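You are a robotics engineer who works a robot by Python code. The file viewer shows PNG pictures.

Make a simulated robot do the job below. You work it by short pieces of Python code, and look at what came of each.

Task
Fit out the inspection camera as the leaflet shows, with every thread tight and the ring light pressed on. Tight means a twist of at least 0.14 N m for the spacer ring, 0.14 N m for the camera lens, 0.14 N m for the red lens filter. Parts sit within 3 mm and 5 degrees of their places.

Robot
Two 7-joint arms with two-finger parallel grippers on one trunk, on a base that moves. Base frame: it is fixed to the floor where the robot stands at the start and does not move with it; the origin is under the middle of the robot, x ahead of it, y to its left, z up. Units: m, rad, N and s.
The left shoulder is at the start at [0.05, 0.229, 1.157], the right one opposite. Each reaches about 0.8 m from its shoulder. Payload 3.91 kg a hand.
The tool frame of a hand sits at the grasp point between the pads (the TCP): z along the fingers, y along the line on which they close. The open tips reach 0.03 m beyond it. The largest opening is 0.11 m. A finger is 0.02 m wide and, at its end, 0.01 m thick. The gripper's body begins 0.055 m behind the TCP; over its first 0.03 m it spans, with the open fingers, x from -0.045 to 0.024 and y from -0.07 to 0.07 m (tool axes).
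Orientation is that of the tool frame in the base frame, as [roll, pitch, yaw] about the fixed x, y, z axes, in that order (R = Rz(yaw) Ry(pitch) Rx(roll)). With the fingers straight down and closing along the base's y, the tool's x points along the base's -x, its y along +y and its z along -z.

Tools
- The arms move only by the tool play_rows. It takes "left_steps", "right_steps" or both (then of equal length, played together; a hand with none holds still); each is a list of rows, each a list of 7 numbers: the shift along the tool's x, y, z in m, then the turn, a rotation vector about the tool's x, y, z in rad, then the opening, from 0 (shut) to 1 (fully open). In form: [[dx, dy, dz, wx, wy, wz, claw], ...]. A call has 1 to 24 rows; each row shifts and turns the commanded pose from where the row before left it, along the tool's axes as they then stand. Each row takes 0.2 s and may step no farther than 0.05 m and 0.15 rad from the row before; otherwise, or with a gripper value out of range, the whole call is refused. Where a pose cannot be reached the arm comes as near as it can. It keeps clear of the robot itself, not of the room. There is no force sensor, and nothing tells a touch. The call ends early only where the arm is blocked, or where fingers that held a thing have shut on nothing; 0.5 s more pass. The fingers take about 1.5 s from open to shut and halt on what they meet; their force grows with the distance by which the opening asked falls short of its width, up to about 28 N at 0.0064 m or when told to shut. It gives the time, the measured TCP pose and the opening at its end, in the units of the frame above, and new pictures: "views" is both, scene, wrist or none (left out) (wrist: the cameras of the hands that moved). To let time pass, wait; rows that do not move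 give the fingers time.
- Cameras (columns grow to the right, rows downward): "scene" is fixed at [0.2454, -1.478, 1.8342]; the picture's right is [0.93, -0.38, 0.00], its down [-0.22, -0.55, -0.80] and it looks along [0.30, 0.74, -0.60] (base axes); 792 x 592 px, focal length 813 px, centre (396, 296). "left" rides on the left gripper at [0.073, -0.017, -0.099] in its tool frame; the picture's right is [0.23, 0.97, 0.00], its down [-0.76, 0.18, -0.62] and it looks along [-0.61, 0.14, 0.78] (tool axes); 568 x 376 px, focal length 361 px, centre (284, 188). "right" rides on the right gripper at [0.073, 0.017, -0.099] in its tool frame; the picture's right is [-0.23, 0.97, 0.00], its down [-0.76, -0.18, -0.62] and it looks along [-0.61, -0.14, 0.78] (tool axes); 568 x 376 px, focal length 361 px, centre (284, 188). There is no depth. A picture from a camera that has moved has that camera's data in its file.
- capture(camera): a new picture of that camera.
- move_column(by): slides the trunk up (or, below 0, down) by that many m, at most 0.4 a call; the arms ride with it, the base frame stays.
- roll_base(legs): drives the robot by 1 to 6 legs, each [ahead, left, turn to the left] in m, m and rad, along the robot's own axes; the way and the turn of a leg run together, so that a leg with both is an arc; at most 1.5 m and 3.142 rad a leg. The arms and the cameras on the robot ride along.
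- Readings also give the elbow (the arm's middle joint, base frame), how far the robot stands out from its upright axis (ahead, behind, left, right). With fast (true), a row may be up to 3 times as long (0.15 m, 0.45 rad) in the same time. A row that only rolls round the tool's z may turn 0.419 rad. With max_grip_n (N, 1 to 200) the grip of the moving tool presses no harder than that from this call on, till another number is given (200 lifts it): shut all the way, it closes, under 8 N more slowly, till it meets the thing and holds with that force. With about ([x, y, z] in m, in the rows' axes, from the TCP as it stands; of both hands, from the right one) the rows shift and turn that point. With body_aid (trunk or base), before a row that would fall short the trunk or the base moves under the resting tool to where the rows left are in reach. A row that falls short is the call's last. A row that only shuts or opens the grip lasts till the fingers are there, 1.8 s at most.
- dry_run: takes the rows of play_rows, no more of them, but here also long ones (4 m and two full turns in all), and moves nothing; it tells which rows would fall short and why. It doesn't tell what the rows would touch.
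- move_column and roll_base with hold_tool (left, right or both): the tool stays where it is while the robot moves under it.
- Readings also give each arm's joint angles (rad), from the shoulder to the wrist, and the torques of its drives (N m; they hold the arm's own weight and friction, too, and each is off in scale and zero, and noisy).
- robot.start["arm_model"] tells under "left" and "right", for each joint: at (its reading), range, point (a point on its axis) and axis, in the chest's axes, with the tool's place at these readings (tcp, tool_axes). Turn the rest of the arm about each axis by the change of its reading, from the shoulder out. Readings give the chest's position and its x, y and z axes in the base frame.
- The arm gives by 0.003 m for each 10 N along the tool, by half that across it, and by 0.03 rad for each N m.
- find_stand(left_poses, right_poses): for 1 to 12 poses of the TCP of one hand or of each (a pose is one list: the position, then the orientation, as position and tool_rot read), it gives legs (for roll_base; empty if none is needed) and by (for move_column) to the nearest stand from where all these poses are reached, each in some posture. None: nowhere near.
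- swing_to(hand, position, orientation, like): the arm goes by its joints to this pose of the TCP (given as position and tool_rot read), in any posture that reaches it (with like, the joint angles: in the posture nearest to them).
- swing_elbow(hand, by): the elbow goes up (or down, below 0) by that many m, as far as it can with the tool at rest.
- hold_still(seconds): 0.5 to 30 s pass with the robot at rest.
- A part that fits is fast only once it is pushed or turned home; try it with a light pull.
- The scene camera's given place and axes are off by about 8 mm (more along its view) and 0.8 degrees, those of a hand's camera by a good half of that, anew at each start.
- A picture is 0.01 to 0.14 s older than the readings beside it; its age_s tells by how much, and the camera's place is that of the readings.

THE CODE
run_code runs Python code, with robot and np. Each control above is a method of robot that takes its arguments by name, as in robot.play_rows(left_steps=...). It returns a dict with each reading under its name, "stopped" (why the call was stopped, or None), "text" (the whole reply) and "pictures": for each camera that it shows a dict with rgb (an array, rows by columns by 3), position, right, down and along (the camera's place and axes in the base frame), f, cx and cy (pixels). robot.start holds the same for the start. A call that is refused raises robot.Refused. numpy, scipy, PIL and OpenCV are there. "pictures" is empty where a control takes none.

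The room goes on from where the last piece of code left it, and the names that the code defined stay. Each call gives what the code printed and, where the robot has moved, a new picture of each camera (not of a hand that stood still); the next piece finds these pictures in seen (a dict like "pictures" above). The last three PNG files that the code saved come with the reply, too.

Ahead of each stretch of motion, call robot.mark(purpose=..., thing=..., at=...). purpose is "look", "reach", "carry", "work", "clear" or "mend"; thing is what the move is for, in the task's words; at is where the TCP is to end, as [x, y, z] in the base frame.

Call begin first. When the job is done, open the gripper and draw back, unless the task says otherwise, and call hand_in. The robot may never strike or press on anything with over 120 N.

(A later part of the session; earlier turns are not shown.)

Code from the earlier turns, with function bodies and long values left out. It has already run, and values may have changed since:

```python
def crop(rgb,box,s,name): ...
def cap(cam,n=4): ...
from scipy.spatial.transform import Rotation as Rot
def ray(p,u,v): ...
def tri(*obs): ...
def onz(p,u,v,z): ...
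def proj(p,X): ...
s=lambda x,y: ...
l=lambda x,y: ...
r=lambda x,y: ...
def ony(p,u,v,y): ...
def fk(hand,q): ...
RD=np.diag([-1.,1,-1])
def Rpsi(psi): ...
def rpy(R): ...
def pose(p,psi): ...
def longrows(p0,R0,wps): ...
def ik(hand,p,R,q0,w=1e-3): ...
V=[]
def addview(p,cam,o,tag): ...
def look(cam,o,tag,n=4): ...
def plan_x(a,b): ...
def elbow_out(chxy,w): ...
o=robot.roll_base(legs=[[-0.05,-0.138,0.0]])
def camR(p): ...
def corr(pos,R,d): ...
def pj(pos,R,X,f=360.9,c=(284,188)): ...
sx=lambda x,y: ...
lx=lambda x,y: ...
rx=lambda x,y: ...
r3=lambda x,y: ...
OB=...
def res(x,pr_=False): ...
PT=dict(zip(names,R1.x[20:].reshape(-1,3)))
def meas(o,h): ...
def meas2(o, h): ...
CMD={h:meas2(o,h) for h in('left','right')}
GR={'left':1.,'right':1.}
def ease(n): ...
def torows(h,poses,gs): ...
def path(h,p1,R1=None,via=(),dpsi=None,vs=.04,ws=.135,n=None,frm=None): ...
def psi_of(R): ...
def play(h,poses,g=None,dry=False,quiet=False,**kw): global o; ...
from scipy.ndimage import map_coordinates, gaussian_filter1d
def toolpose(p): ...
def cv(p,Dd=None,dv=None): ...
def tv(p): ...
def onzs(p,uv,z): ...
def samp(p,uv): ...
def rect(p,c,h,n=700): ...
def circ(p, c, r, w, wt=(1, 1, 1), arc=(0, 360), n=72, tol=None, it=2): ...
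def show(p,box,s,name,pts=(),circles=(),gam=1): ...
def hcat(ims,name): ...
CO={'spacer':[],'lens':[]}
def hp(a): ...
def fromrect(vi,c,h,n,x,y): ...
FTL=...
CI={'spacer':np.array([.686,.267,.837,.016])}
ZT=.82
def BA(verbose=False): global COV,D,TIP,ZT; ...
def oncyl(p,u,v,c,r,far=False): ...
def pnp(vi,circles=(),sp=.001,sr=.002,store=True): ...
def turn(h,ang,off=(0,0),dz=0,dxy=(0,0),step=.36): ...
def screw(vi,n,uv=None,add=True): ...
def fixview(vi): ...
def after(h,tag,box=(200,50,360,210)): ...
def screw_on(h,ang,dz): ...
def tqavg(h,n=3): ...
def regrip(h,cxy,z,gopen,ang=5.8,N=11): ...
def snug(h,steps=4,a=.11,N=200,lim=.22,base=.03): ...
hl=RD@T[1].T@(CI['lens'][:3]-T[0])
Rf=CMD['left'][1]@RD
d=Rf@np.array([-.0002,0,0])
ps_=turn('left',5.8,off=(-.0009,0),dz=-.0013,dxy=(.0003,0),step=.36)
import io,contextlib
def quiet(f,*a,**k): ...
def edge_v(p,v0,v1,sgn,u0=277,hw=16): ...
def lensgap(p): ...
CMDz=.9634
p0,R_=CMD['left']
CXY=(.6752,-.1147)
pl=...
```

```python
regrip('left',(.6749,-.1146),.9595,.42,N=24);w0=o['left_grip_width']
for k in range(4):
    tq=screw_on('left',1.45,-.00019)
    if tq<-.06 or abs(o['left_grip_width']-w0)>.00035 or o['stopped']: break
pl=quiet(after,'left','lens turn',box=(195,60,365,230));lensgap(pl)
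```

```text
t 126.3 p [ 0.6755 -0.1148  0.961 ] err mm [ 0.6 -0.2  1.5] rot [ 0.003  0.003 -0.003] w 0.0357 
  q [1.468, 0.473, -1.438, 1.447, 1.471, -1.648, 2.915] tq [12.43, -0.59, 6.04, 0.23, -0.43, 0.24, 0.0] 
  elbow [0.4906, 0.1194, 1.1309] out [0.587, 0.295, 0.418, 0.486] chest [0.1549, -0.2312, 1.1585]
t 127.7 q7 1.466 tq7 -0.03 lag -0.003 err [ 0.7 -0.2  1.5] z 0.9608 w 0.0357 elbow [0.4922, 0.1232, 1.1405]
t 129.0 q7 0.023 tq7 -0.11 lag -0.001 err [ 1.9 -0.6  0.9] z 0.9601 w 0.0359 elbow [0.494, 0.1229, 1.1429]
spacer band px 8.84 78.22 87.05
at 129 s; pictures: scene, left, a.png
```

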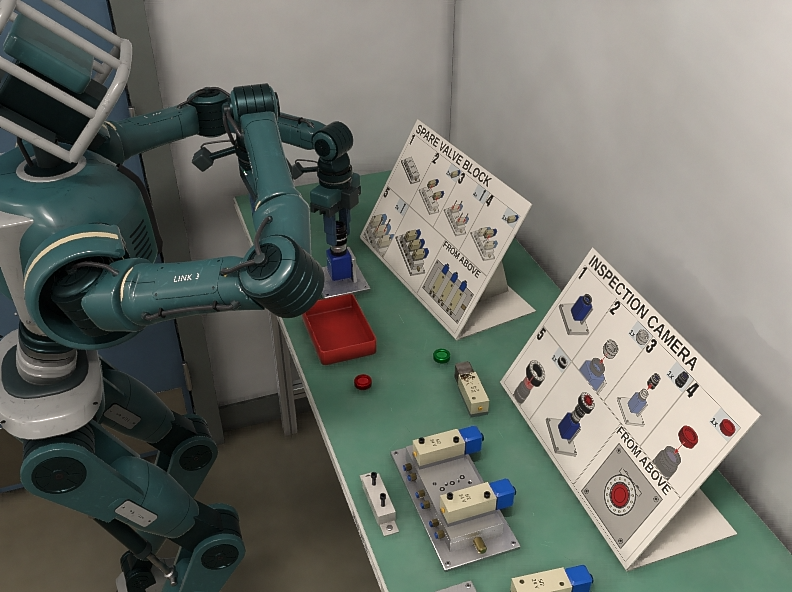

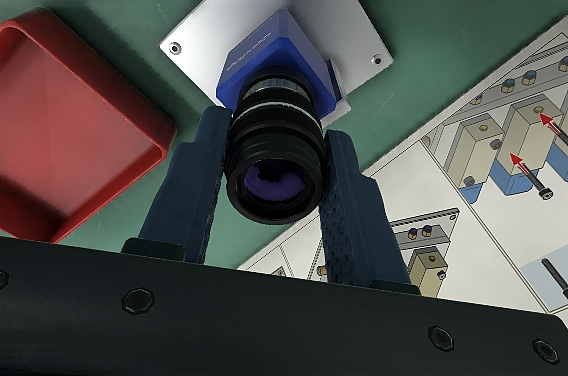

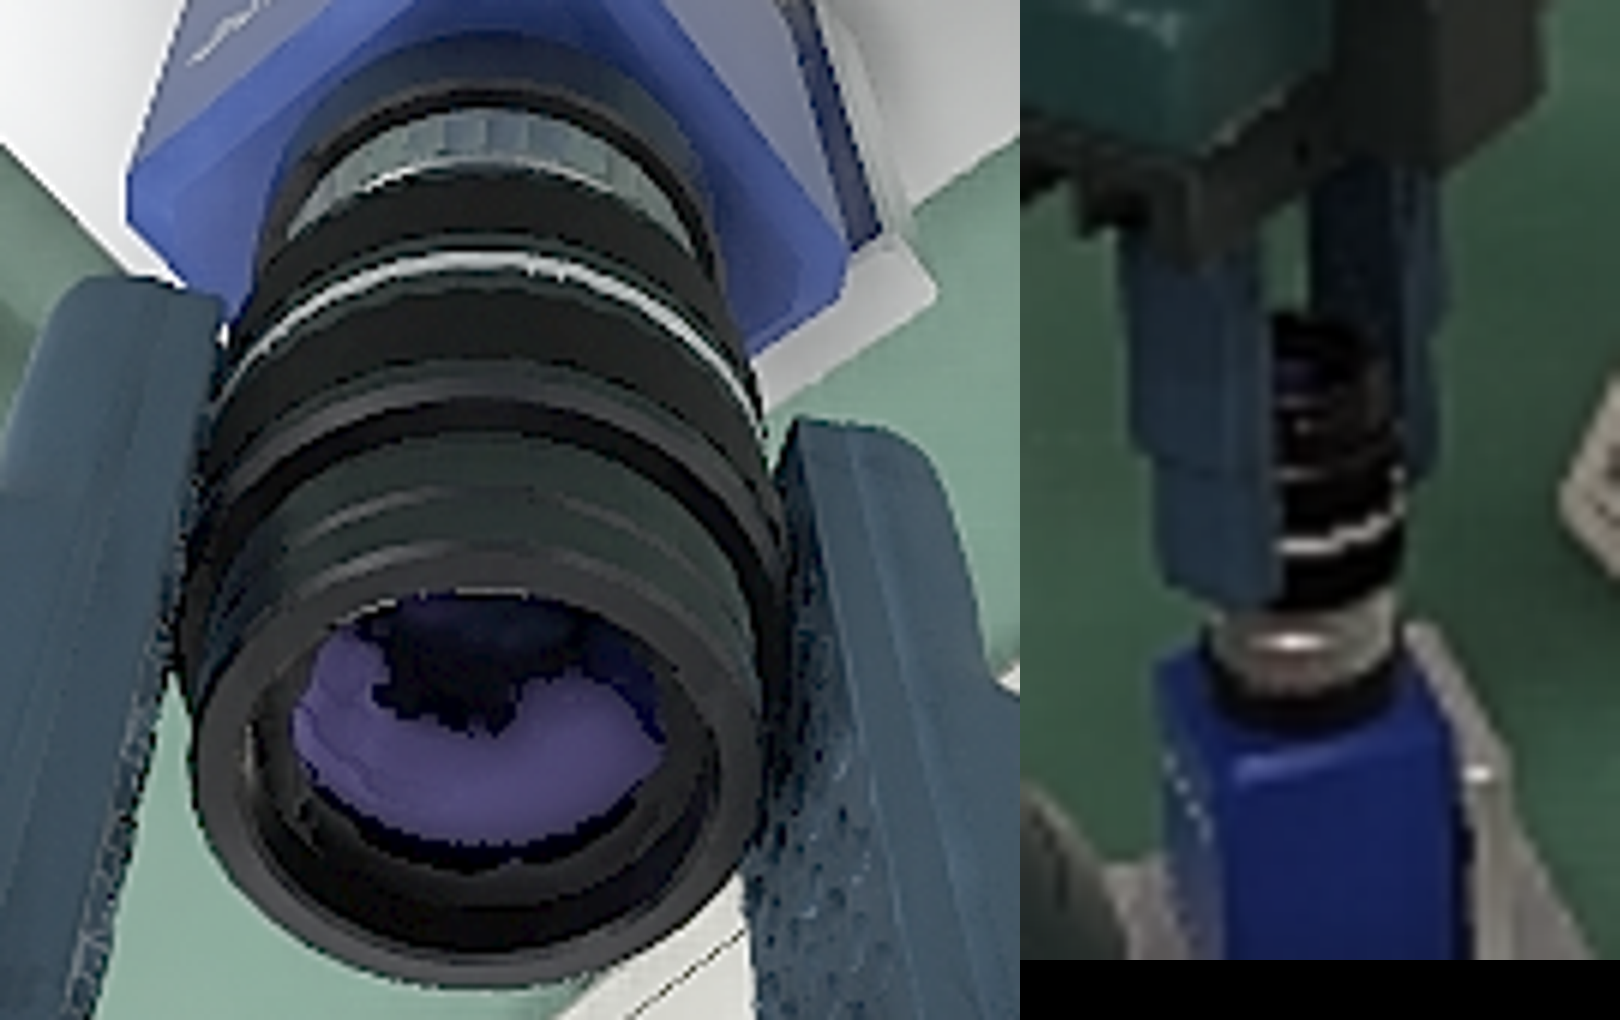

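```python
snug('left',steps=4,a=.12,lim=.2)
pb=look('left',o,'lens snug');lensgap(pb);hcat([show(pl,(215,65,340,235),6,None,gam=.5),show(pb,(215,65,340,235),6,None,gam=.5)],'b.png')
```

```text
q7 -0.082 twist 0.37 lag 0.014 w 0.0358 [13.14, 1.79, 5.21, 0.59, -0.38, -0.61, -0.34]
spacer band px 9.09 78.71 87.8
at 130 s; pictures: scene, left, b.png
```

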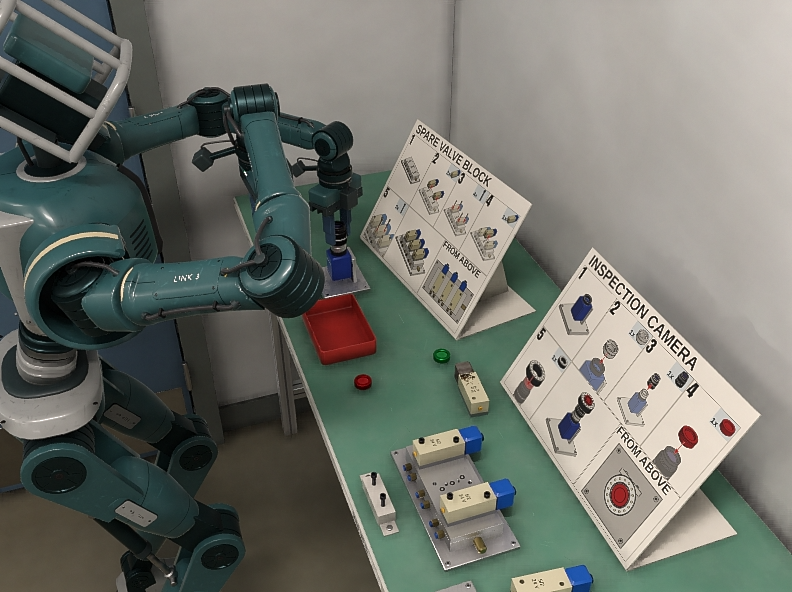

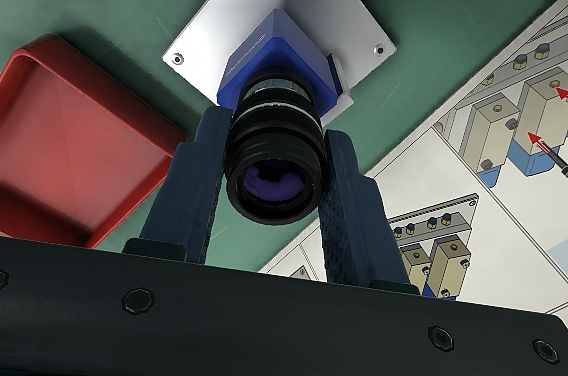

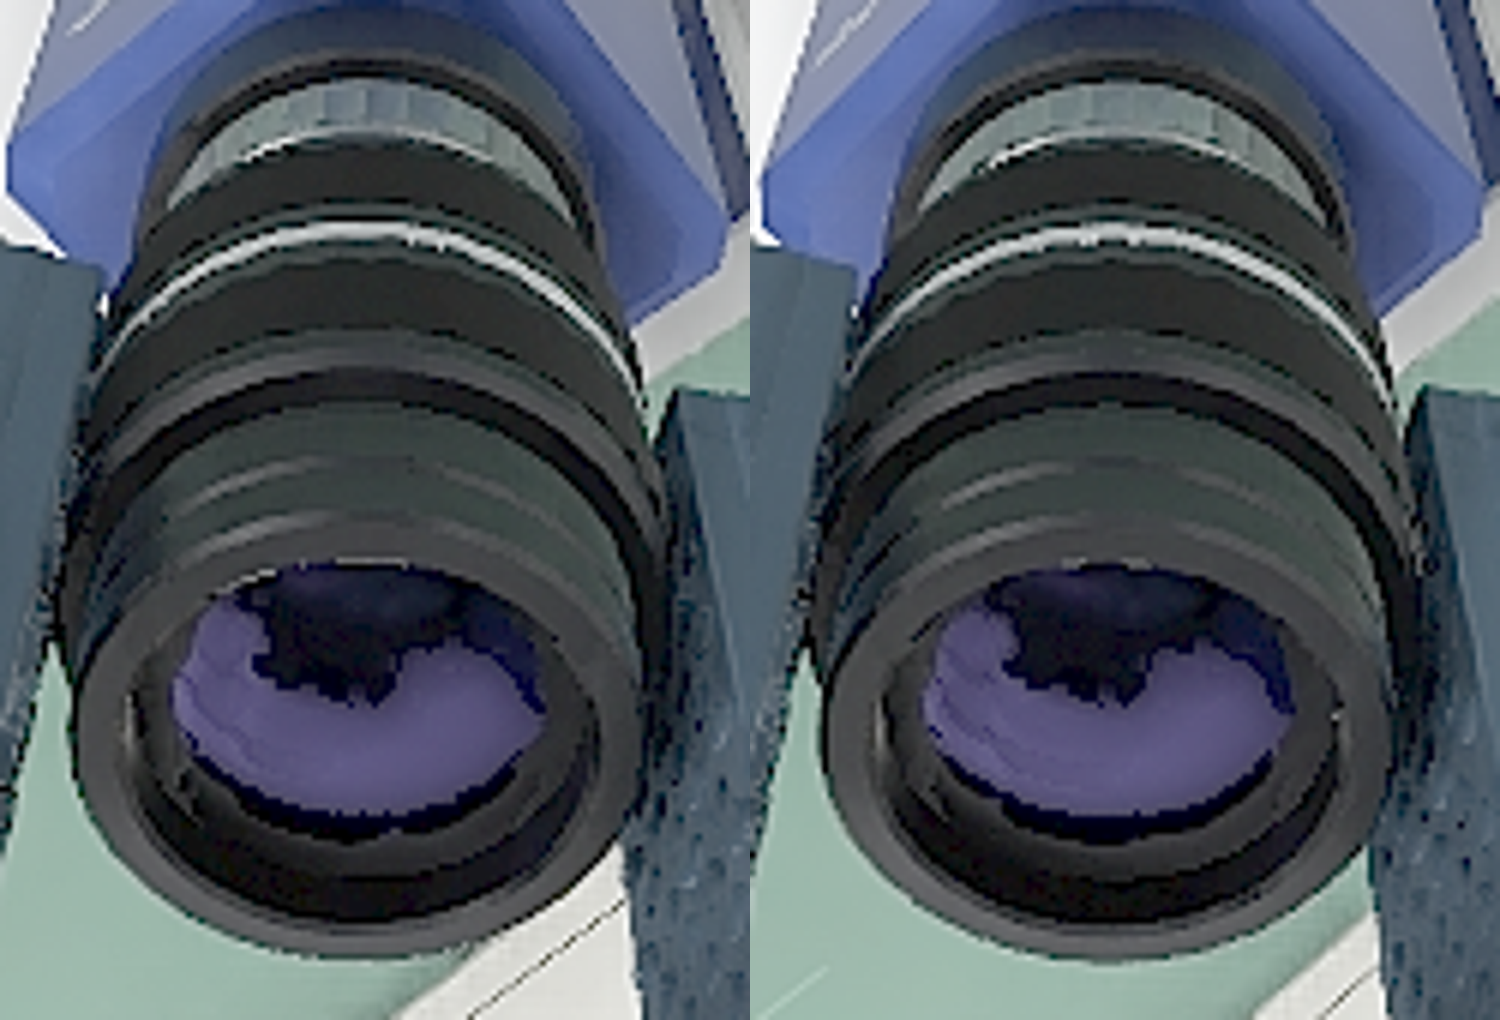

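```python
fixview(len(V)-1);print(PT['red'])
CI['ltop']=np.array([.6756,-.1147,.9644,.0159]);CO['ltop']=[]
for vi in range(len(V)-3,len(V)):
    U,c,r_=circ(tv(V[vi]),(0,0,.004),.0158,.0015,wt=(0,1,0),arc=(-50,50))
    if vi>len(V)-3: CO['ltop'].append((vi,U))
def play2(PL,PR,gl,gr,dry=False,**kw):
    global o
    rl,rr=torows('left',PL,gl),torows('right',PR,gr)
    if dry: t=robot.dry_run(left_steps=rl,right_steps=rr)['text'];print(t);return t
    o=robot.play_rows(left_steps=rl,right_steps=rr,**kw)
    for h,P,g in(('left',PL,gl),('right',PR,gr)):
        CMD[h]=P[-1];GR[h]=float(g[-1]);m=meas2(o,h);print(h,m[0],((m[0]-CMD[h][0])*1e3).round(1),Rot.from_matrix(m[1]@CMD[h][1].T).as_rotvec().round(3),o[h+'_joint angles'],o[h+'_joint torques'],o[h+'_elbow'])
        if o['stopped']: CMD[h]=m
    print(o['stopped'],o['stands out'])
n=14
PL=path('left',(.655,.085,.915),via=[(.675,-.114,1.07),(.675,-.09,1.09),(.665,.06,1.05)],n=n)
PR=path('right',(.606,-.4365,.895),Rpsi(.5),via=[(.59,-.43,1.03)],dpsi=.5,n=n)
print(np.array([p for p,_ in PL]))
gl=np.linspace(.47,.72,n);gr=np.linspace(.95,.48,n)
if 'short' not in play2(PL,PR,gl,gr,dry=True):
    robot.mark(purpose='clear',thing='camera lens',at=[0.655,0.085,0.915])
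    play('left',[CMD['left']],g=.45,quiet=True)
    robot.mark(purpose='reach',thing='red lens filter',at=[0.606,-0.4365,0.854])
    play2(PL,PR,gl,gr)
    pl=look('left',o,'wait ring');pr=look('right',o,'over red');show(cv(pr),(180,20,420,200),6,'a.png',circles=[(PT['red'],.016)])
```

```text
fl 37 [380.41  50.63] [0.5 1.7] score 111
nr 37 [177.38  59.6 ] [1.2 1.4] score 169
dv [ 0.8 -0.6 -0.2  0.5  0.4 -0.5] true tcp [ 0.6756 -0.1147  0.9608] tilt [ 0.0013 -0.0045] mount in tool [ -0.2   0.1 -53.5]
[ 0.6062 -0.435   0.8319]
circle [ 0.0008 -0.      0.004 ] r 15.56 n 72 rms px 0.19
circle [-0.0004 -0.      0.004 ] r 15.77 n 69 rms px 0.24
circle [-0.0002 -0.      0.004 ] r 15.69 n 71 rms px 0.25
[[ 0.6749 -0.1144  0.971 ]
 [ 0.6749 -0.1135  0.9888]
 [ 0.6748 -0.1104  1.0112]
 [ 0.6745 -0.1012  1.036 ]
 [ 0.6732 -0.0787  1.0542]
 [ 0.6711 -0.0476  1.0556]
 [ 0.6687 -0.0168  1.0457]
 [ 0.6661  0.0111  1.0294]
 [ 0.6636  0.035   1.0091]
 [ 0.6612  0.0541  0.9867]
 [ 0.659   0.0681  0.9642]
 [ 0.6572  0.0772  0.9435]
 [ 0.6559  0.0824  0.9266]
 [ 0.655   0.085   0.915 ]]
every row is in reach
left [0.6562 0.0856 0.9165] [1.2 0.6 1.5] [-0.002 -0.     0.001] [1.396, 0.96, -1.485, 1.564, 1.473, -1.51, -0.463] [10.03, 2.13, 5.31, 0.52, -0.1, 0.03, 0.07] [0.3963, 0.2374, 1.126]
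right [ 0.606  -0.4352  0.8942] [ 0.   1.3 -0.8] [-0.002  0.004 -0.002] [1.456, 0.815, -1.656, 1.805, -1.686, 1.429, -2.641] [11.31, 0.92, 6.72, 0.92, 0.06, 0.04, 0.16] [0.4286, -0.6721, 1.1304]
None [0.56, 0.295, 0.535, 0.504]
at 134 s; pictures: scene, right, left, a.png
```

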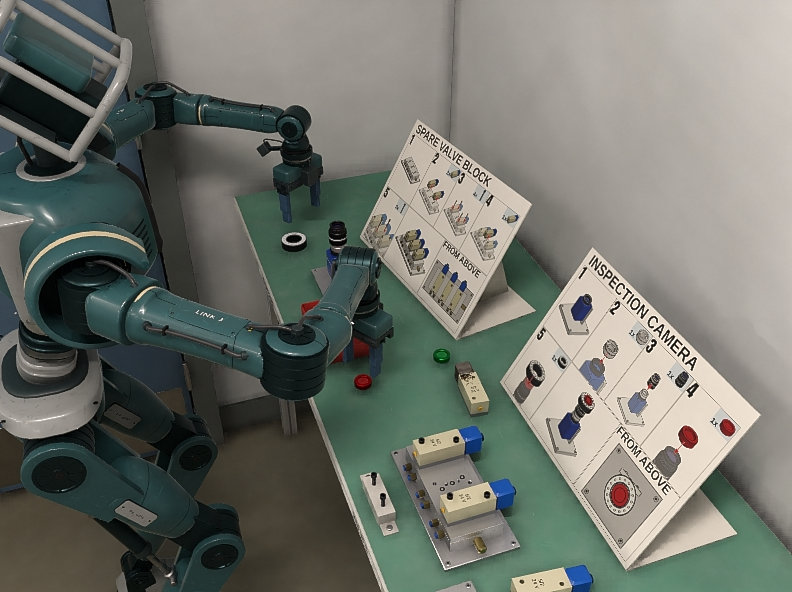

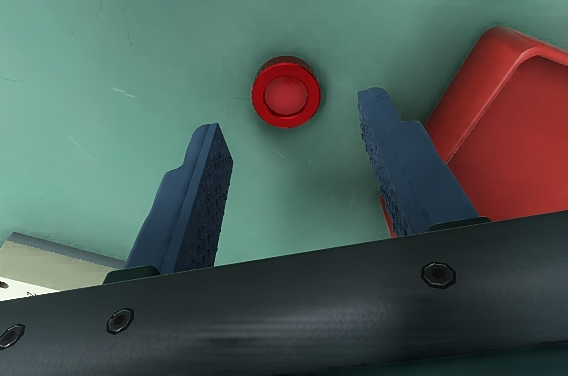

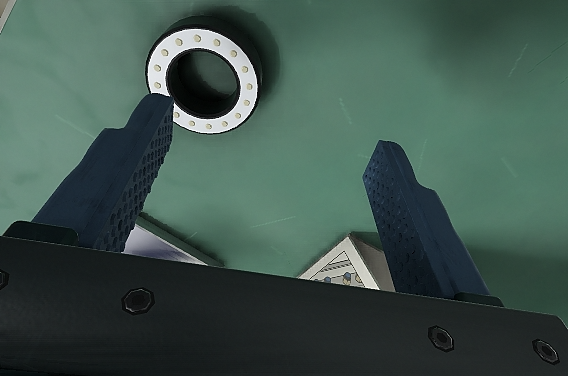

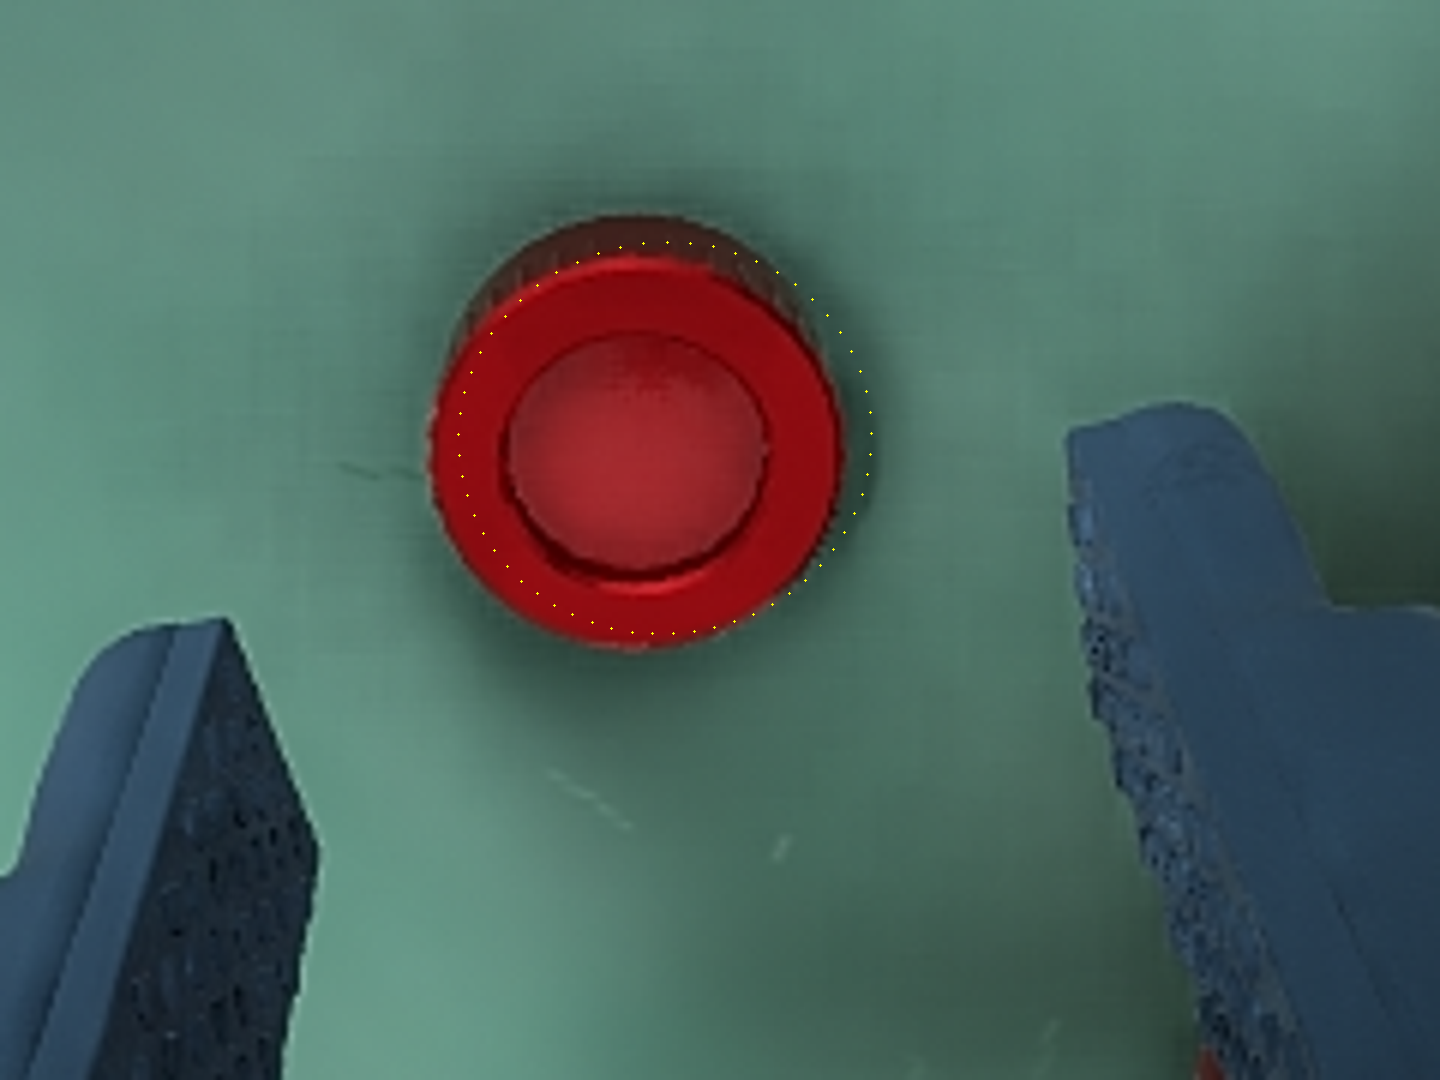

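```python
vr=len(V)-1;vl=vr-1
CI['red']=np.r_[PT['red'],.016];CO['red']=[];OB['red']=OB['red'][:1];ims=[]
for vi,c in((vr,onz(cv(pr),180+637/6,20+452/6,.832)),(3,PT['red']),(5,PT['red'])):
    U,c,r_=circ(cv(V[vi]),c,.016,.0025,wt=(1,0,0) if vi!=vr else (1,-.3,0));CO['red'].append((vi,U));m=U.mean(0).astype(int);h=int(np.ptp(U[:,0])*.8)
    ims.append(show(V[vi],(m[0]-h,m[1]-h,m[0]+h,m[1]+h),250/h,None,[U]))
hcat(ims,'a.png')
U,c,r_=circ(cv(pl),CI['ring'][:3],.0272,.002,wt=(-1,0,-1));CO['ring'].append((vl,U))
w=o['right_grip_width']
FTL+=[('right',w,0,(180+226/6,20+617/6)),('right',w,1,(180+321/6,20+848/6)),('right',w,2,(180+1065/6,20+432/6))]
BA()
hcat([hp(rect(cv(V[i]),(.64,-.48,.8207),.1,600)) for i in (vr,3,5)],'b.png')
```

```text
circle [ 0.6053 -0.438   0.832 ] r 16.28 n 33 rms px 0.30
circle [ 0.6069 -0.4332  0.8319] r 18.14 n 56 rms px 0.34
circle [ 0.6065 -0.4348  0.8319] r 17.62 n 51 rms px 0.36
circle [0.6273 0.0622 0.8381] r 27.15 n 66 rms px 0.19
fl 2 [-1.1  0.4]; nr 0 [-0.6 -1.5]; red 0 [1.  2.4]; 
D {'scene': array([ 4.7,  7.2, -4.4,  8. ,  0.6,  6.8]), 'left': array([ 2.5, -1.2,  2.6,  4.2,  3.7,  3.7]), 'right': array([-3.3,  3.2,  5.3,  6.7,  2.1,  7.6])} sd left [0.1 0.5 0.6 1.  0.7 0.8] right [0.2 0.5 0.6 1.1 1.  1.1]
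hw,tip,zt 0.0095 0.0283 0.8207 [0.0001 0.0008 0.001 ]
spacer [0.6853 0.2668 0.839  0.0157] [0.25 0.32 0.95 0.07]
mount [ 0.6757 -0.1148  0.9073  0.0176] [0.13 0.14 0.81 0.05]
lens [0.7137 0.0437 0.865  0.0159] [0.13 0.2  0.79 0.08]
ring [0.6271 0.0621 0.838  0.0272] [0.18 0.18 0.78 0.06]
ltop [ 0.675  -0.1138  0.9662  0.0154] [1.99 2.09 3.65 0.65]
red [ 0.6099 -0.4365  0.8227  0.0176] [0.45 0.32 1.14 0.08]
at 134 s; pictures: a.png, b.png
```

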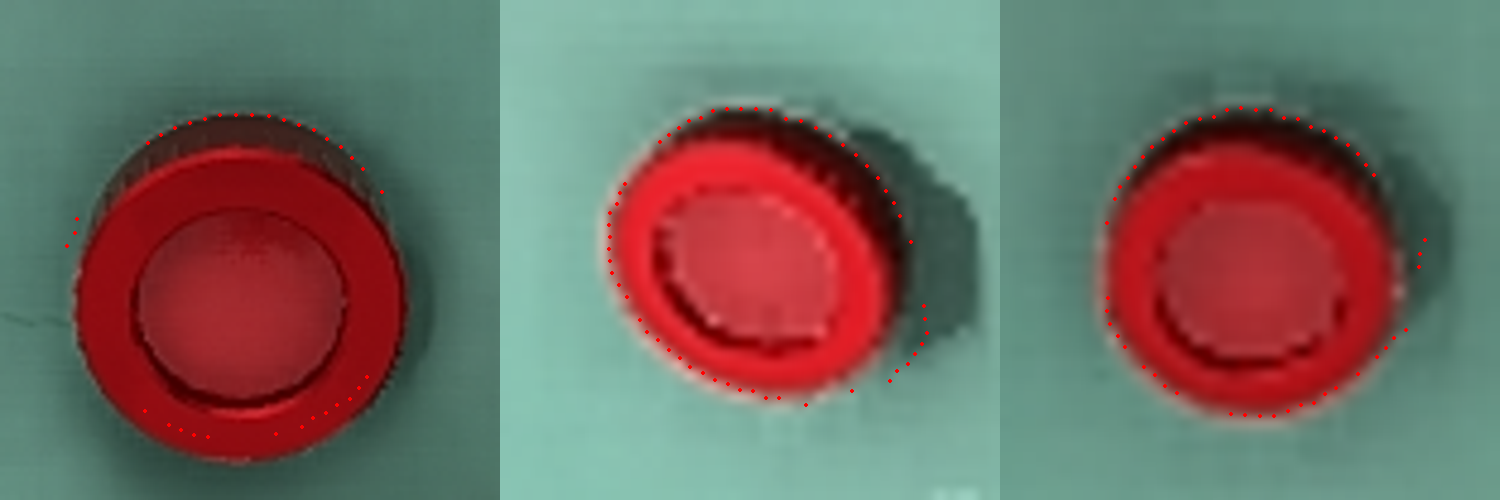

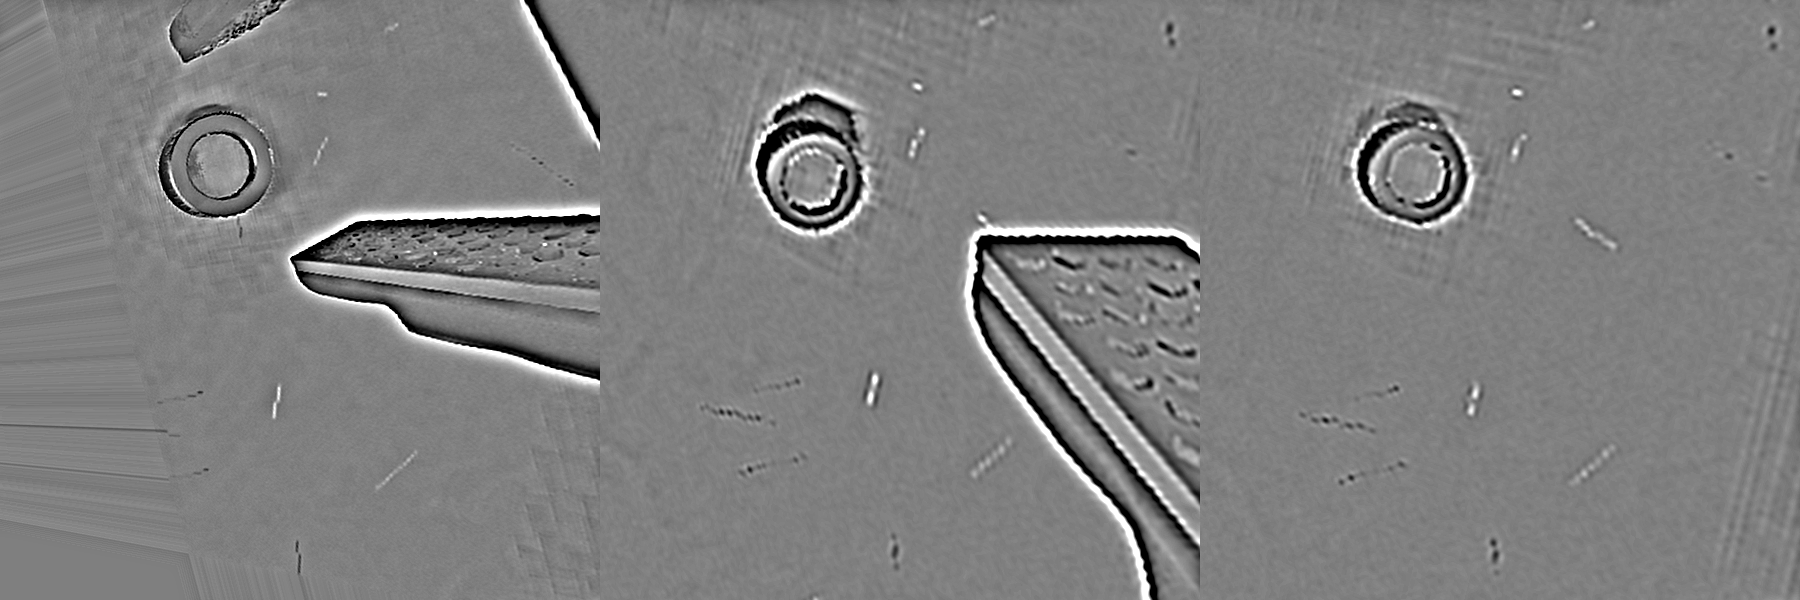

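```python
T_={vr:dict(J=(322.5,94.5),K=(320.5,152),L=(277,401),M=(396.5,471),N=(298.5,557),O=(391,28)),3:dict(J=(917,87),K=(917,143),L=(873,389),M=(991,459),N=(895,551),O=(987,21)),5:dict(J=(1517,93),K=(1518,148),L=(1473,399),M=(1593,465),N=(1495,555),O=(1588,25))}
for vi in T_:
    for k,(x,y) in T_[vi].items(): OB.setdefault('T'+k,[]).append(fromrect(vi,(.64,-.48,.8207),.1,600,x%600,y))
CI['red']=np.array([.606,-.437,.832,.016]);CO['red']=[];ims=[];del CI['ltop'],CO['ltop']
for vi,uv in((vr,(180+637/6,20+452/6)),(3,(145,98)),(5,(262,108))):
    U,c,r_=circ(cv(V[vi]),onz(cv(V[vi]),*uv,.832),.016,.002,wt=(-1,.3,0));CO['red'].append((vi,U));m=U.mean(0).astype(int);h=int(np.ptp(U[:,0])*.8)
    ims.append(show(V[vi],(m[0]-h,m[1]-h,m[0]+h,m[1]+h),250/h,None,[U]))
hcat(ims,'a.png');BA()
T=cv(pr)['TT'];print(T[0],pr['dv'],V[3]['dv'],V[5]['dv'],'side bottom',oncyl(cv(pr),180+637/6,20+214/6,CI['red'][:3],.016))
```

```text
circle [ 0.609  -0.4364  0.832 ] r 15.77 n 47 rms px 0.20
circle [ 0.6076 -0.4359  0.832 ] r 16.19 n 56 rms px 0.25
circle [ 0.6068 -0.4359  0.832 ] r 15.27 n 55 rms px 0.26
fl 2 [-1.1  0.2]; mount 1 [-0.9  0.8]; 
D {'scene': array([ 1. , -3.7,  1.8,  2.6,  2.2,  7.8]), 'left': array([ 2.5, -1. ,  2.5,  4.7,  4. ,  3.3]), 'right': array([-3.1,  3.1,  5. ,  5. ,  1.3,  5.6])} sd left [0.1 0.5 0.6 1.  0.7 0.7] right [0.2 0.5 0.6 1.1 1.  1.1]
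hw,tip,zt 0.0095 0.0281 0.8194 [0.0001 0.0008 0.0009]
spacer [0.6854 0.267  0.8383 0.0158] [0.24 0.31 0.92 0.07]
mount [ 0.6757 -0.1148  0.9077  0.0176] [0.13 0.13 0.81 0.05]
lens [0.7137 0.0436 0.8653 0.0159] [0.13 0.2  0.79 0.08]
ring [0.627  0.0621 0.8382 0.0272] [0.18 0.18 0.78 0.06]
red [ 0.6078 -0.4363  0.8333  0.0155] [0.41 0.3  0.96 0.06]
[ 0.6062 -0.4348  0.8943] [-0.      0.0004 -0.0006  0.0001 -0.0001 -0.0002] [ 0.0002 -0.0001  0.0002 -0.0003  0.0003  0.0002] [ 0.0001  0.0002 -0.0002 -0.0004  0.0002 -0.0003] side bottom [ 0.5923 -0.4405  0.823 ]
at 134 s; pictures: a.png
```

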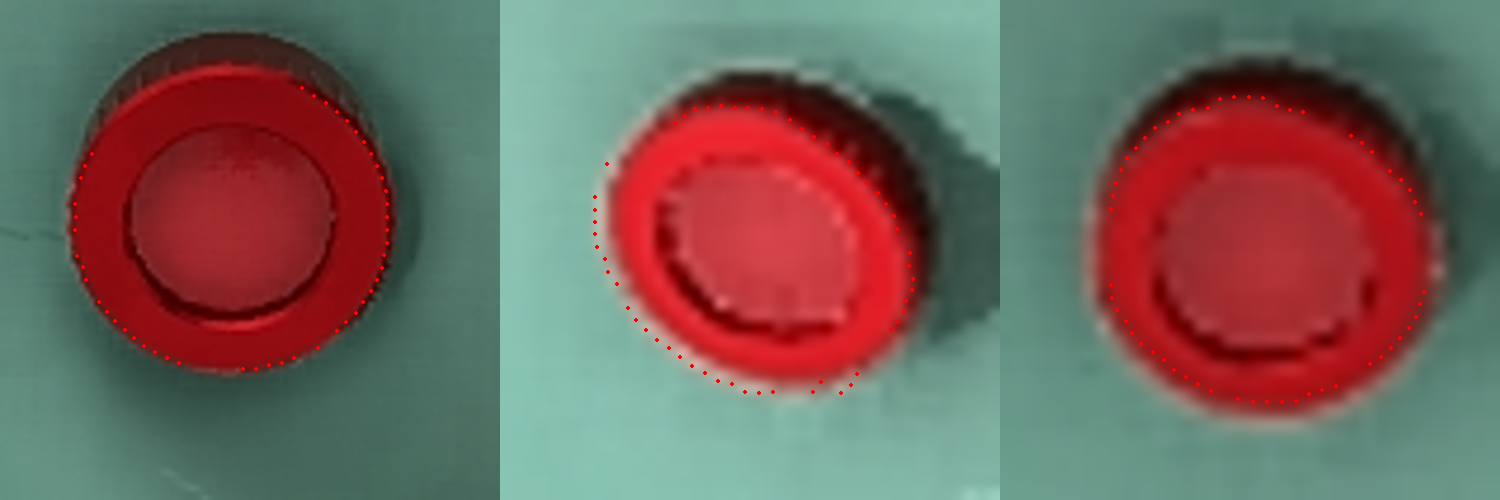

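```python
LUM=(.3,.59,.11);CO['red']=[]
def fararc(p,c,h=80):
    d=np.array(c)[:2]-p['position'][:2];a=np.degrees(np.arctan2(d[1],d[0]));return (a-h,a+h)
for vi in(vr,3,5):
    p=cv(V[vi]);U,c,r_=circ(p,CI['red'][:3],.016,.002,wt=LUM,arc=fararc(p,CI['red'][:3]));CO['red'].append((vi,U))
BA();T=cv(pr)['TT'];d=CI['red'][:3]-T[0];print(T[0],d,T[1][:,2],'side bottom',oncyl(cv(pr),180+637/6,20+214/6,CI['red'][:3],CI['red'][3]))
tgt=CMD['right'][0]+np.r_[d[:2],.8532-T[0][2]]
tilt=Rot.from_rotvec(np.cross(T[1][:,2],[0,0,-1])*.6).as_matrix()
play('right',path('right',tgt,tilt@CMD['right'][1],n=5),g=[.47,.45,.43,.41,.39])
pr=look('right',o,'at red');p=cv(pr);U,c,r_=circ(p,CI['red'][:3],.016,.002,wt=LUM,arc=fararc(p,CI['red'][:3]));CO['red'].append((len(V)-1,U));vat=len(V)-1
quiet(BA);T=cv(pr)['TT'];hr=RD@T[1].T@(CI['red'][:3]-T[0]);print(hr,CI['red'],ZT)
show(pr,(190,70,400,220),6,'a.png',[U])
```

```text
circle [ 0.6075 -0.4364  0.8333] r 16.11 n 60 rms px 0.28
circle [ 0.6074 -0.4352  0.8333] r 15.98 n 71 rms px 0.12
circle [ 0.6081 -0.4362  0.8333] r 16.11 n 72 rms px 0.20
fl 2 [-1.1  0.2]; mount 1 [-0.9  0.8]; 
D {'scene': array([ 1.4, -2.2,  1. ,  3.4,  2.1,  7.4]), 'left': array([ 2.5, -1. ,  2.5,  4.8,  4. ,  3.4]), 'right': array([-3.1,  3.1,  5. ,  5.2,  1.1,  5.1])} sd left [0.1 0.5 0.6 1.  0.7 0.7] right [0.2 0.5 0.6 1.1 1.  1.1]
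hw,tip,zt 0.0095 0.0281 0.8196 [0.0001 0.0008 0.0009]
spacer [0.6854 0.267  0.8384 0.0158] [0.24 0.32 0.92 0.07]
mount [ 0.6757 -0.1148  0.9077  0.0176] [0.13 0.13 0.81 0.05]
lens [0.7137 0.0436 0.8652 0.0159] [0.13 0.2  0.79 0.08]
ring [0.627  0.0621 0.8381 0.0272] [0.18 0.18 0.78 0.06]
red [ 0.6081 -0.4361  0.832   0.0162] [0.43 0.31 1.04 0.16]
[ 0.6063 -0.4348  0.8942] [ 0.0018 -0.0014 -0.0622] [-0.0044 -0.0024 -1.    ] side bottom [ 0.5925 -0.4404  0.8228]
t 135.4 p [ 0.6075 -0.4363  0.8524] err mm [-0.3  1.5 -1.7] rot [ 0.004  0.003 -0.003] w 0.043 
  q [1.379, 0.799, -1.684, 1.758, -1.749, 1.347, -2.656] tq [11.05, 0.97, 6.53, 0.99, -0.03, -0.03, 0.11] 
  elbow [0.4318, -0.6704, 1.1125] out [0.56, 0.295, 0.535, 0.502] chest [0.155, -0.2315, 1.1577]
circle [ 0.6081 -0.4364  0.832 ] r 16.04 n 53 rms px 0.34
[ 0.0001 -0.0001 -0.0207] [ 0.6082 -0.4362  0.8319  0.0161] 0.8194585703552613
at 135 s; pictures: scene, right, a.png
```

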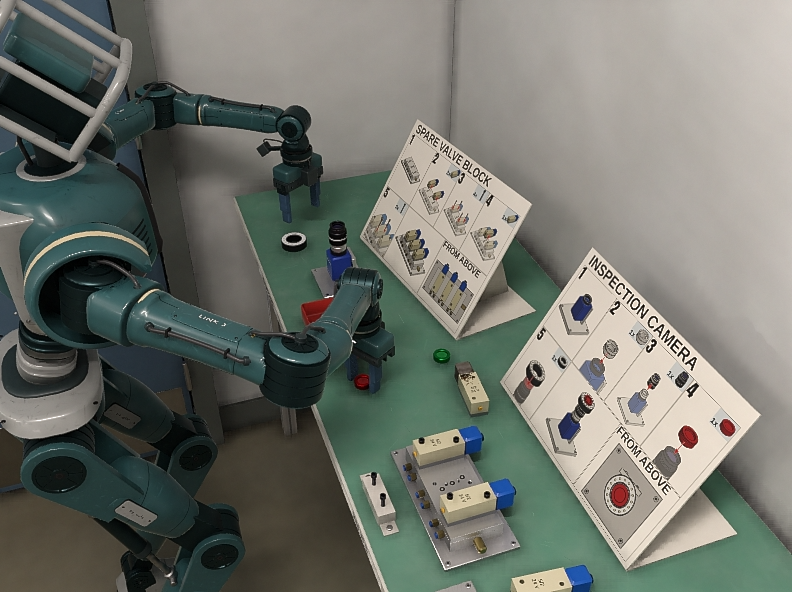

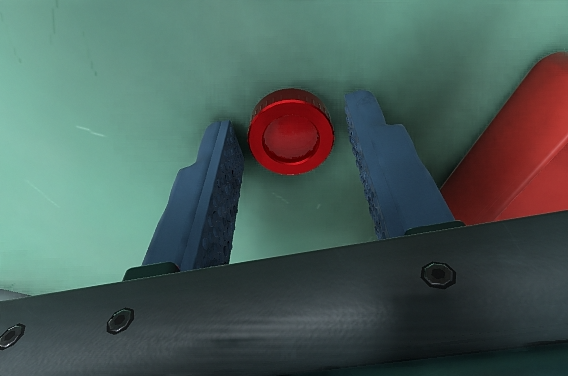

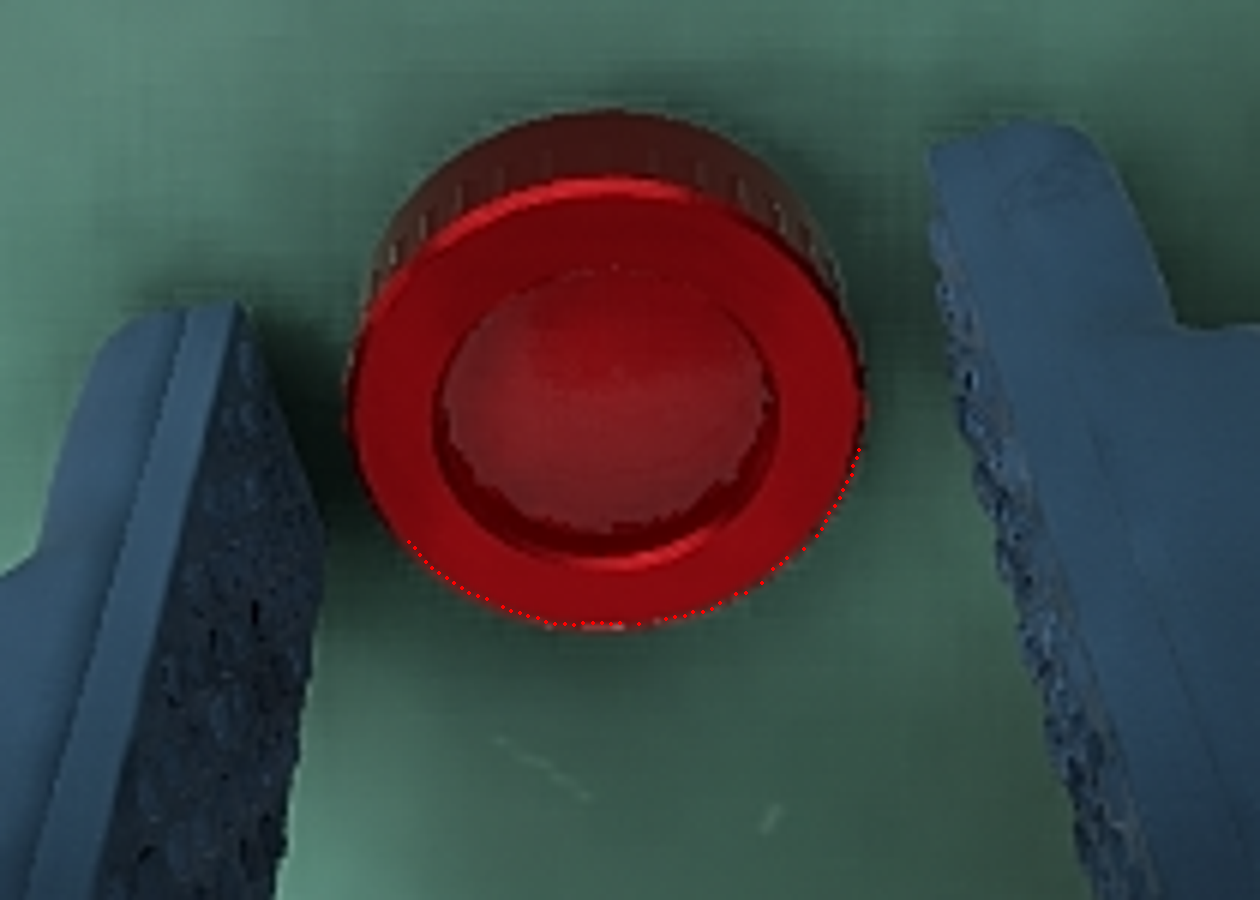

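```python
w=o['right_grip_width'];FTL+=[('right',w,0,(190+237/6,70+301/6)),('right',w,2,(190+927/6,70+152/6))]
OB['TJ'].append((vat,190+771/6,70+820/6));OB['TK'].append((vat,190+544/6,70+769/6))
play('right',[CMD['right']],g=0,max_grip_n=20)
pg=look('right',o,'grip red');U,c,r_=circ(tv(pg),hr,.0161,.0015,wt=LUM,arc=(-65,50))
if .029<o['right_grip_width']<.034:
    robot.mark(purpose='carry',thing='red lens filter',at=[0.6757,-0.1148,0.997])
    ps_=path('right',(.6757,-.116,1.05),via=[(.608,-.438,1.0),(.63,-.35,1.08),(.665,-.18,1.08)],dpsi=.2)
    if 'every row' in play('right',ps_,dry=True):
        play('right',ps_);pr=look('right',o,'red over lens');U,c,r_=circ(tv(pr),hr,.0161,.0015,wt=LUM,arc=(-65,50))
        show(cv(pr),(160,0,430,200),5,'a.png',[U],circles=[((.6757,-.1148,.9644),.0159)],gam=.6)
```

```text
t 136.7 p [ 0.6072 -0.4377  0.8524] err mm [-0.7  0.1 -1.7] rot [ 0.003 -0.003 -0.003] w 0.0313 
  q [1.379, 0.803, -1.686, 1.766, -1.758, 1.344, -2.651] tq [11.1, 1.2, 6.45, 0.96, 0.03, 0.03, 0.13] 
  elbow [0.4281, -0.671, 1.1125] out [0.56, 0.295, 0.535, 0.503] chest [0.155, -0.2315, 1.1577]
circle [ 0.0006 -0.0001 -0.0207] r 16.22 n 60 rms px 0.32
16 every row is in reach
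t 140.3 p [ 0.6747 -0.1157  1.0498] err mm [-1.   0.3 -0.2] rot [-0.004  0.002 -0.002] w 0.0313 
  q [1.735, -0.3, -1.545, 0.67, -1.456, 1.681, -2.866] tq [13.27, 2.26, 3.92, -0.48, -0.06, -0.05, 0.15] 
  elbow [0.488, -0.3517, 1.2035] out [0.573, 0.295, 0.534, 0.295] chest [0.155, -0.2314, 1.1573]
circle [ 0.0009 -0.0004 -0.0207] r 16.17 n 72 rms px 0.19
at 140 s; pictures: scene, right, a.png
```

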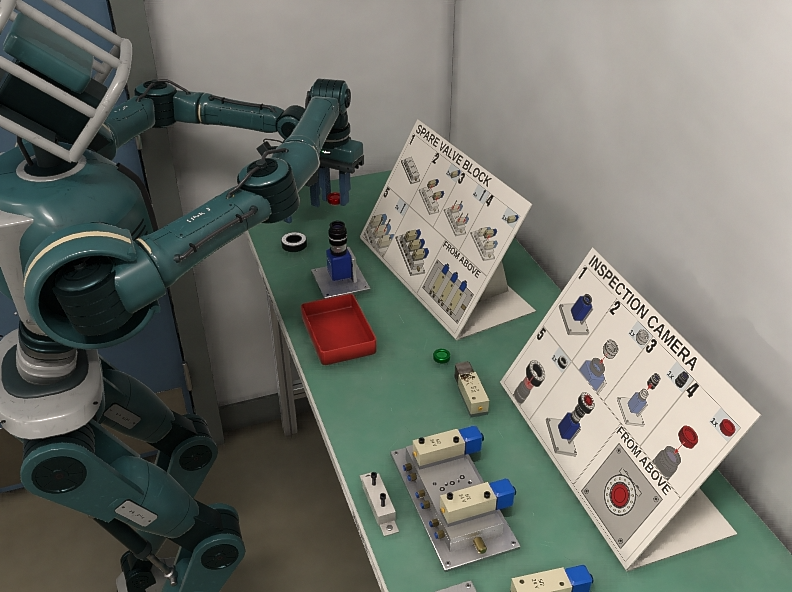

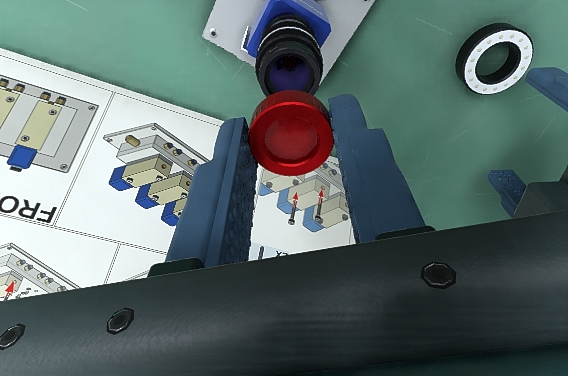

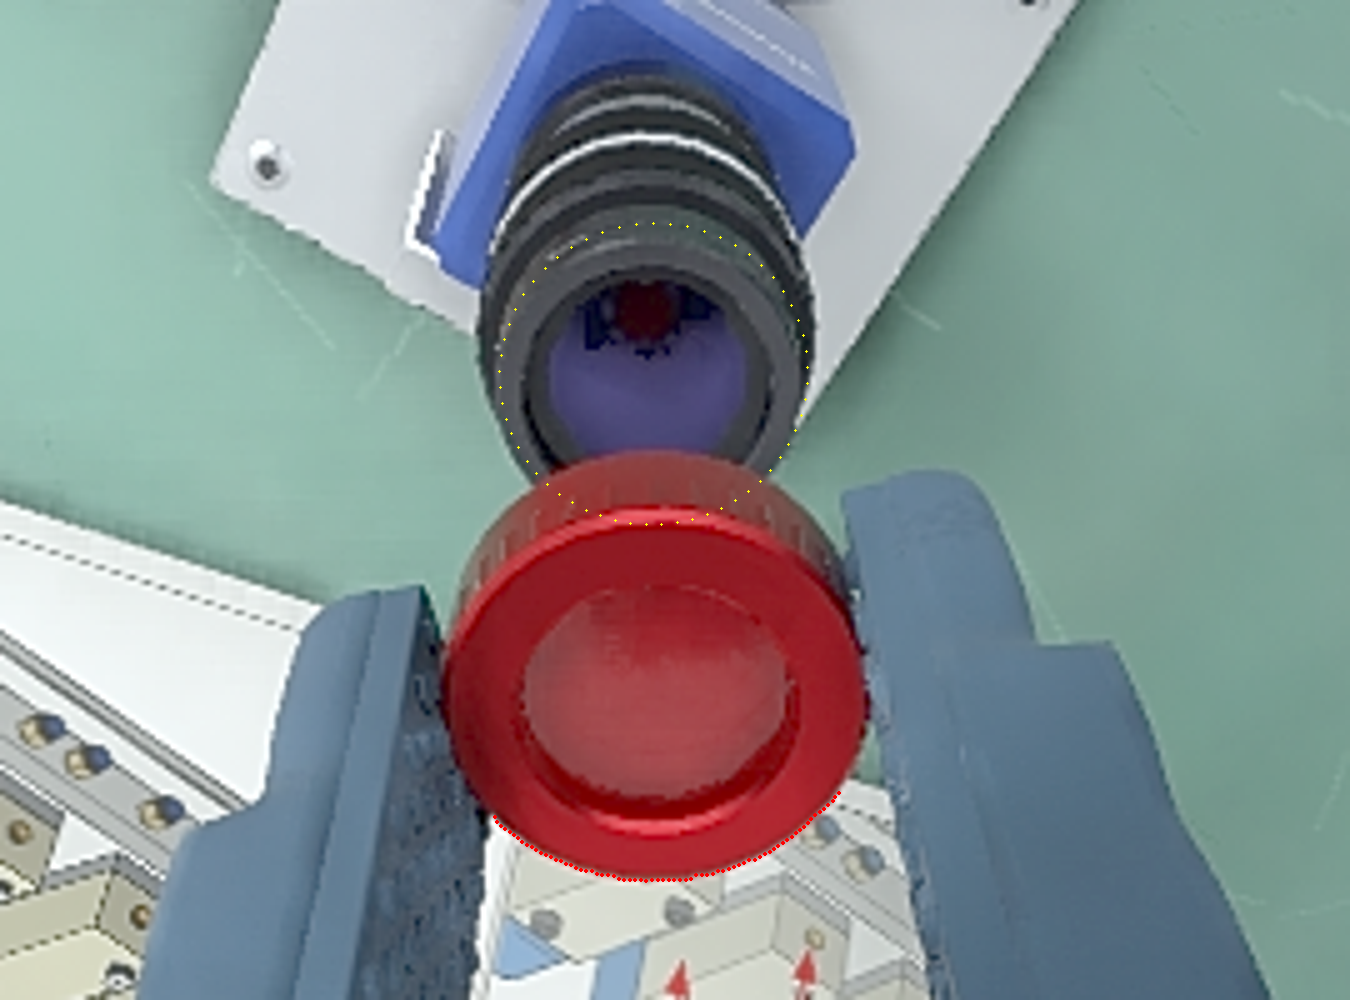

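```python
vi=len(V)-1;ims=[screw(vi,'fr')]
U,c,r_=circ(cv(pr),CI['ring'][:3],.0272,.004,wt=(-1,-1,-1));CO['ring'].append((vi,U));ims.append(show(pr,(450,15,545,105),5,None,[U]))
CI['ltop']=np.array([.6757,-.1148,.9644,.01275]);CO['ltop']=[]
U,c,r_=circ(cv(pr),onz(cv(pr),160+648/5,388/5,.9644),.0128,.0012,wt=LUM,arc=(95,320));CO['ltop'].append((vi,U));ims.append(show(pr,(245,25,335,115),5,None,[U],gam=.6))
for j in(36,37):
    U,c,r_=circ(tv(V[j]),(-.0003,0,.004),.0128,.001,wt=(1,1,0));CO['ltop'].append((j,U))
ims.append(show(V[37],(220,135,330,230),5,None,[U],gam=.5));hcat(ims,'b.png')
BA();T=cv(pr)['TT'];print(pr['dv'],T[0],T[1][:,2],'lens top in tool',RD@T[1].T@(CI['ltop'][:3]-T[0]))
Ta=cv(V[vat])['TT'];hr=RD@Ta[1].T@(CI['red'][:3]-Ta[0]);print(hr)
U,c,r_=circ(tv(pr),hr,.0161,.0015,wt=LUM,arc=(-65,50))
Ub,cb,rb=circ(tv(pr),(.0007,0,hr[2]-.009),.016,.001,wt=(-1,0,0),arc=(120,215));print(cb[0]-rb)
Ub,cb,rb=circ(tv(V[vat]),(.0002,0,hr[2]-.009),.016,.001,wt=LUM,arc=(100,235));print(cb[0]-rb)
Ub,cb,rb=circ(tv(pg),(.0007,0,hr[2]-.009),.016,.001,wt=LUM,arc=(110,235));print(cb[0]-rb)
```

```text
fr 42 [213.5   33.69] [-0.7  1.3] score 112
circle [0.6283 0.063  0.8381] r 27.35 n 72 rms px 0.14
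circle [ 0.6771 -0.1149  0.9644] r 13.04 n 72 rms px 0.26
circle [-0.0003  0.      0.004 ] r 12.70 n 54 rms px 0.28
circle [-0.0002 -0.      0.004 ] r 12.72 n 52 rms px 0.28
fl 2 [-1.2  0.3]; 
D {'scene': array([ 1.3, -1.2,  0.7,  3.8,  2.1,  7.5]), 'left': array([ 2.5, -1.1,  2.4,  4.2,  3.9,  3.6]), 'right': array([-3.2,  3.1,  5.3,  6.1,  1.8,  4.7])} sd left [0.1 0.5 0.6 0.9 0.7 0.7] right [0.2 0.5 0.6 1.  0.9 0.9]
hw,tip,zt 0.0095 0.0282 0.8193 [0.0001 0.0008 0.0009]
spacer [0.6855 0.2671 0.8383 0.0158] [0.24 0.31 0.91 0.07]
mount [ 0.6757 -0.1148  0.9074  0.0176] [0.13 0.13 0.8  0.05]
lens [0.7138 0.0437 0.8652 0.0159] [0.13 0.2  0.79 0.08]
ring [0.6271 0.0621 0.8382 0.0272] [0.17 0.18 0.78 0.05]
red [ 0.6083 -0.4362  0.8316  0.0161] [0.38 0.24 0.98 0.13]
ltop [ 0.6762 -0.1152  0.9639  0.0128] [0.26 0.21 0.85 0.06]
[ 0.0005  0.0002  0.0005 -0.0003  0.0007 -0.0007] [ 0.6749 -0.1158  1.0492] [-0.0004 -0.0022 -1.    ] lens top in tool [ 0.0015 -0.0002 -0.0853]
[ 0.0002 -0.0001 -0.0211]
circle [ 0.001  -0.0004 -0.0211] r 16.18 n 72 rms px 0.19
circle [-0.0009 -0.0002 -0.0301] r 14.67 n 58 rms px 0.25
-0.015605826447856914
circle [-0.0003 -0.0003 -0.0301] r 15.87 n 63 rms px 0.18
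-0.016195693806074447
circle [ 0.0005 -0.0003 -0.0301] r 16.06 n 70 rms px 0.13
-0.015513510762066827
at 140 s; pictures: b.png
```

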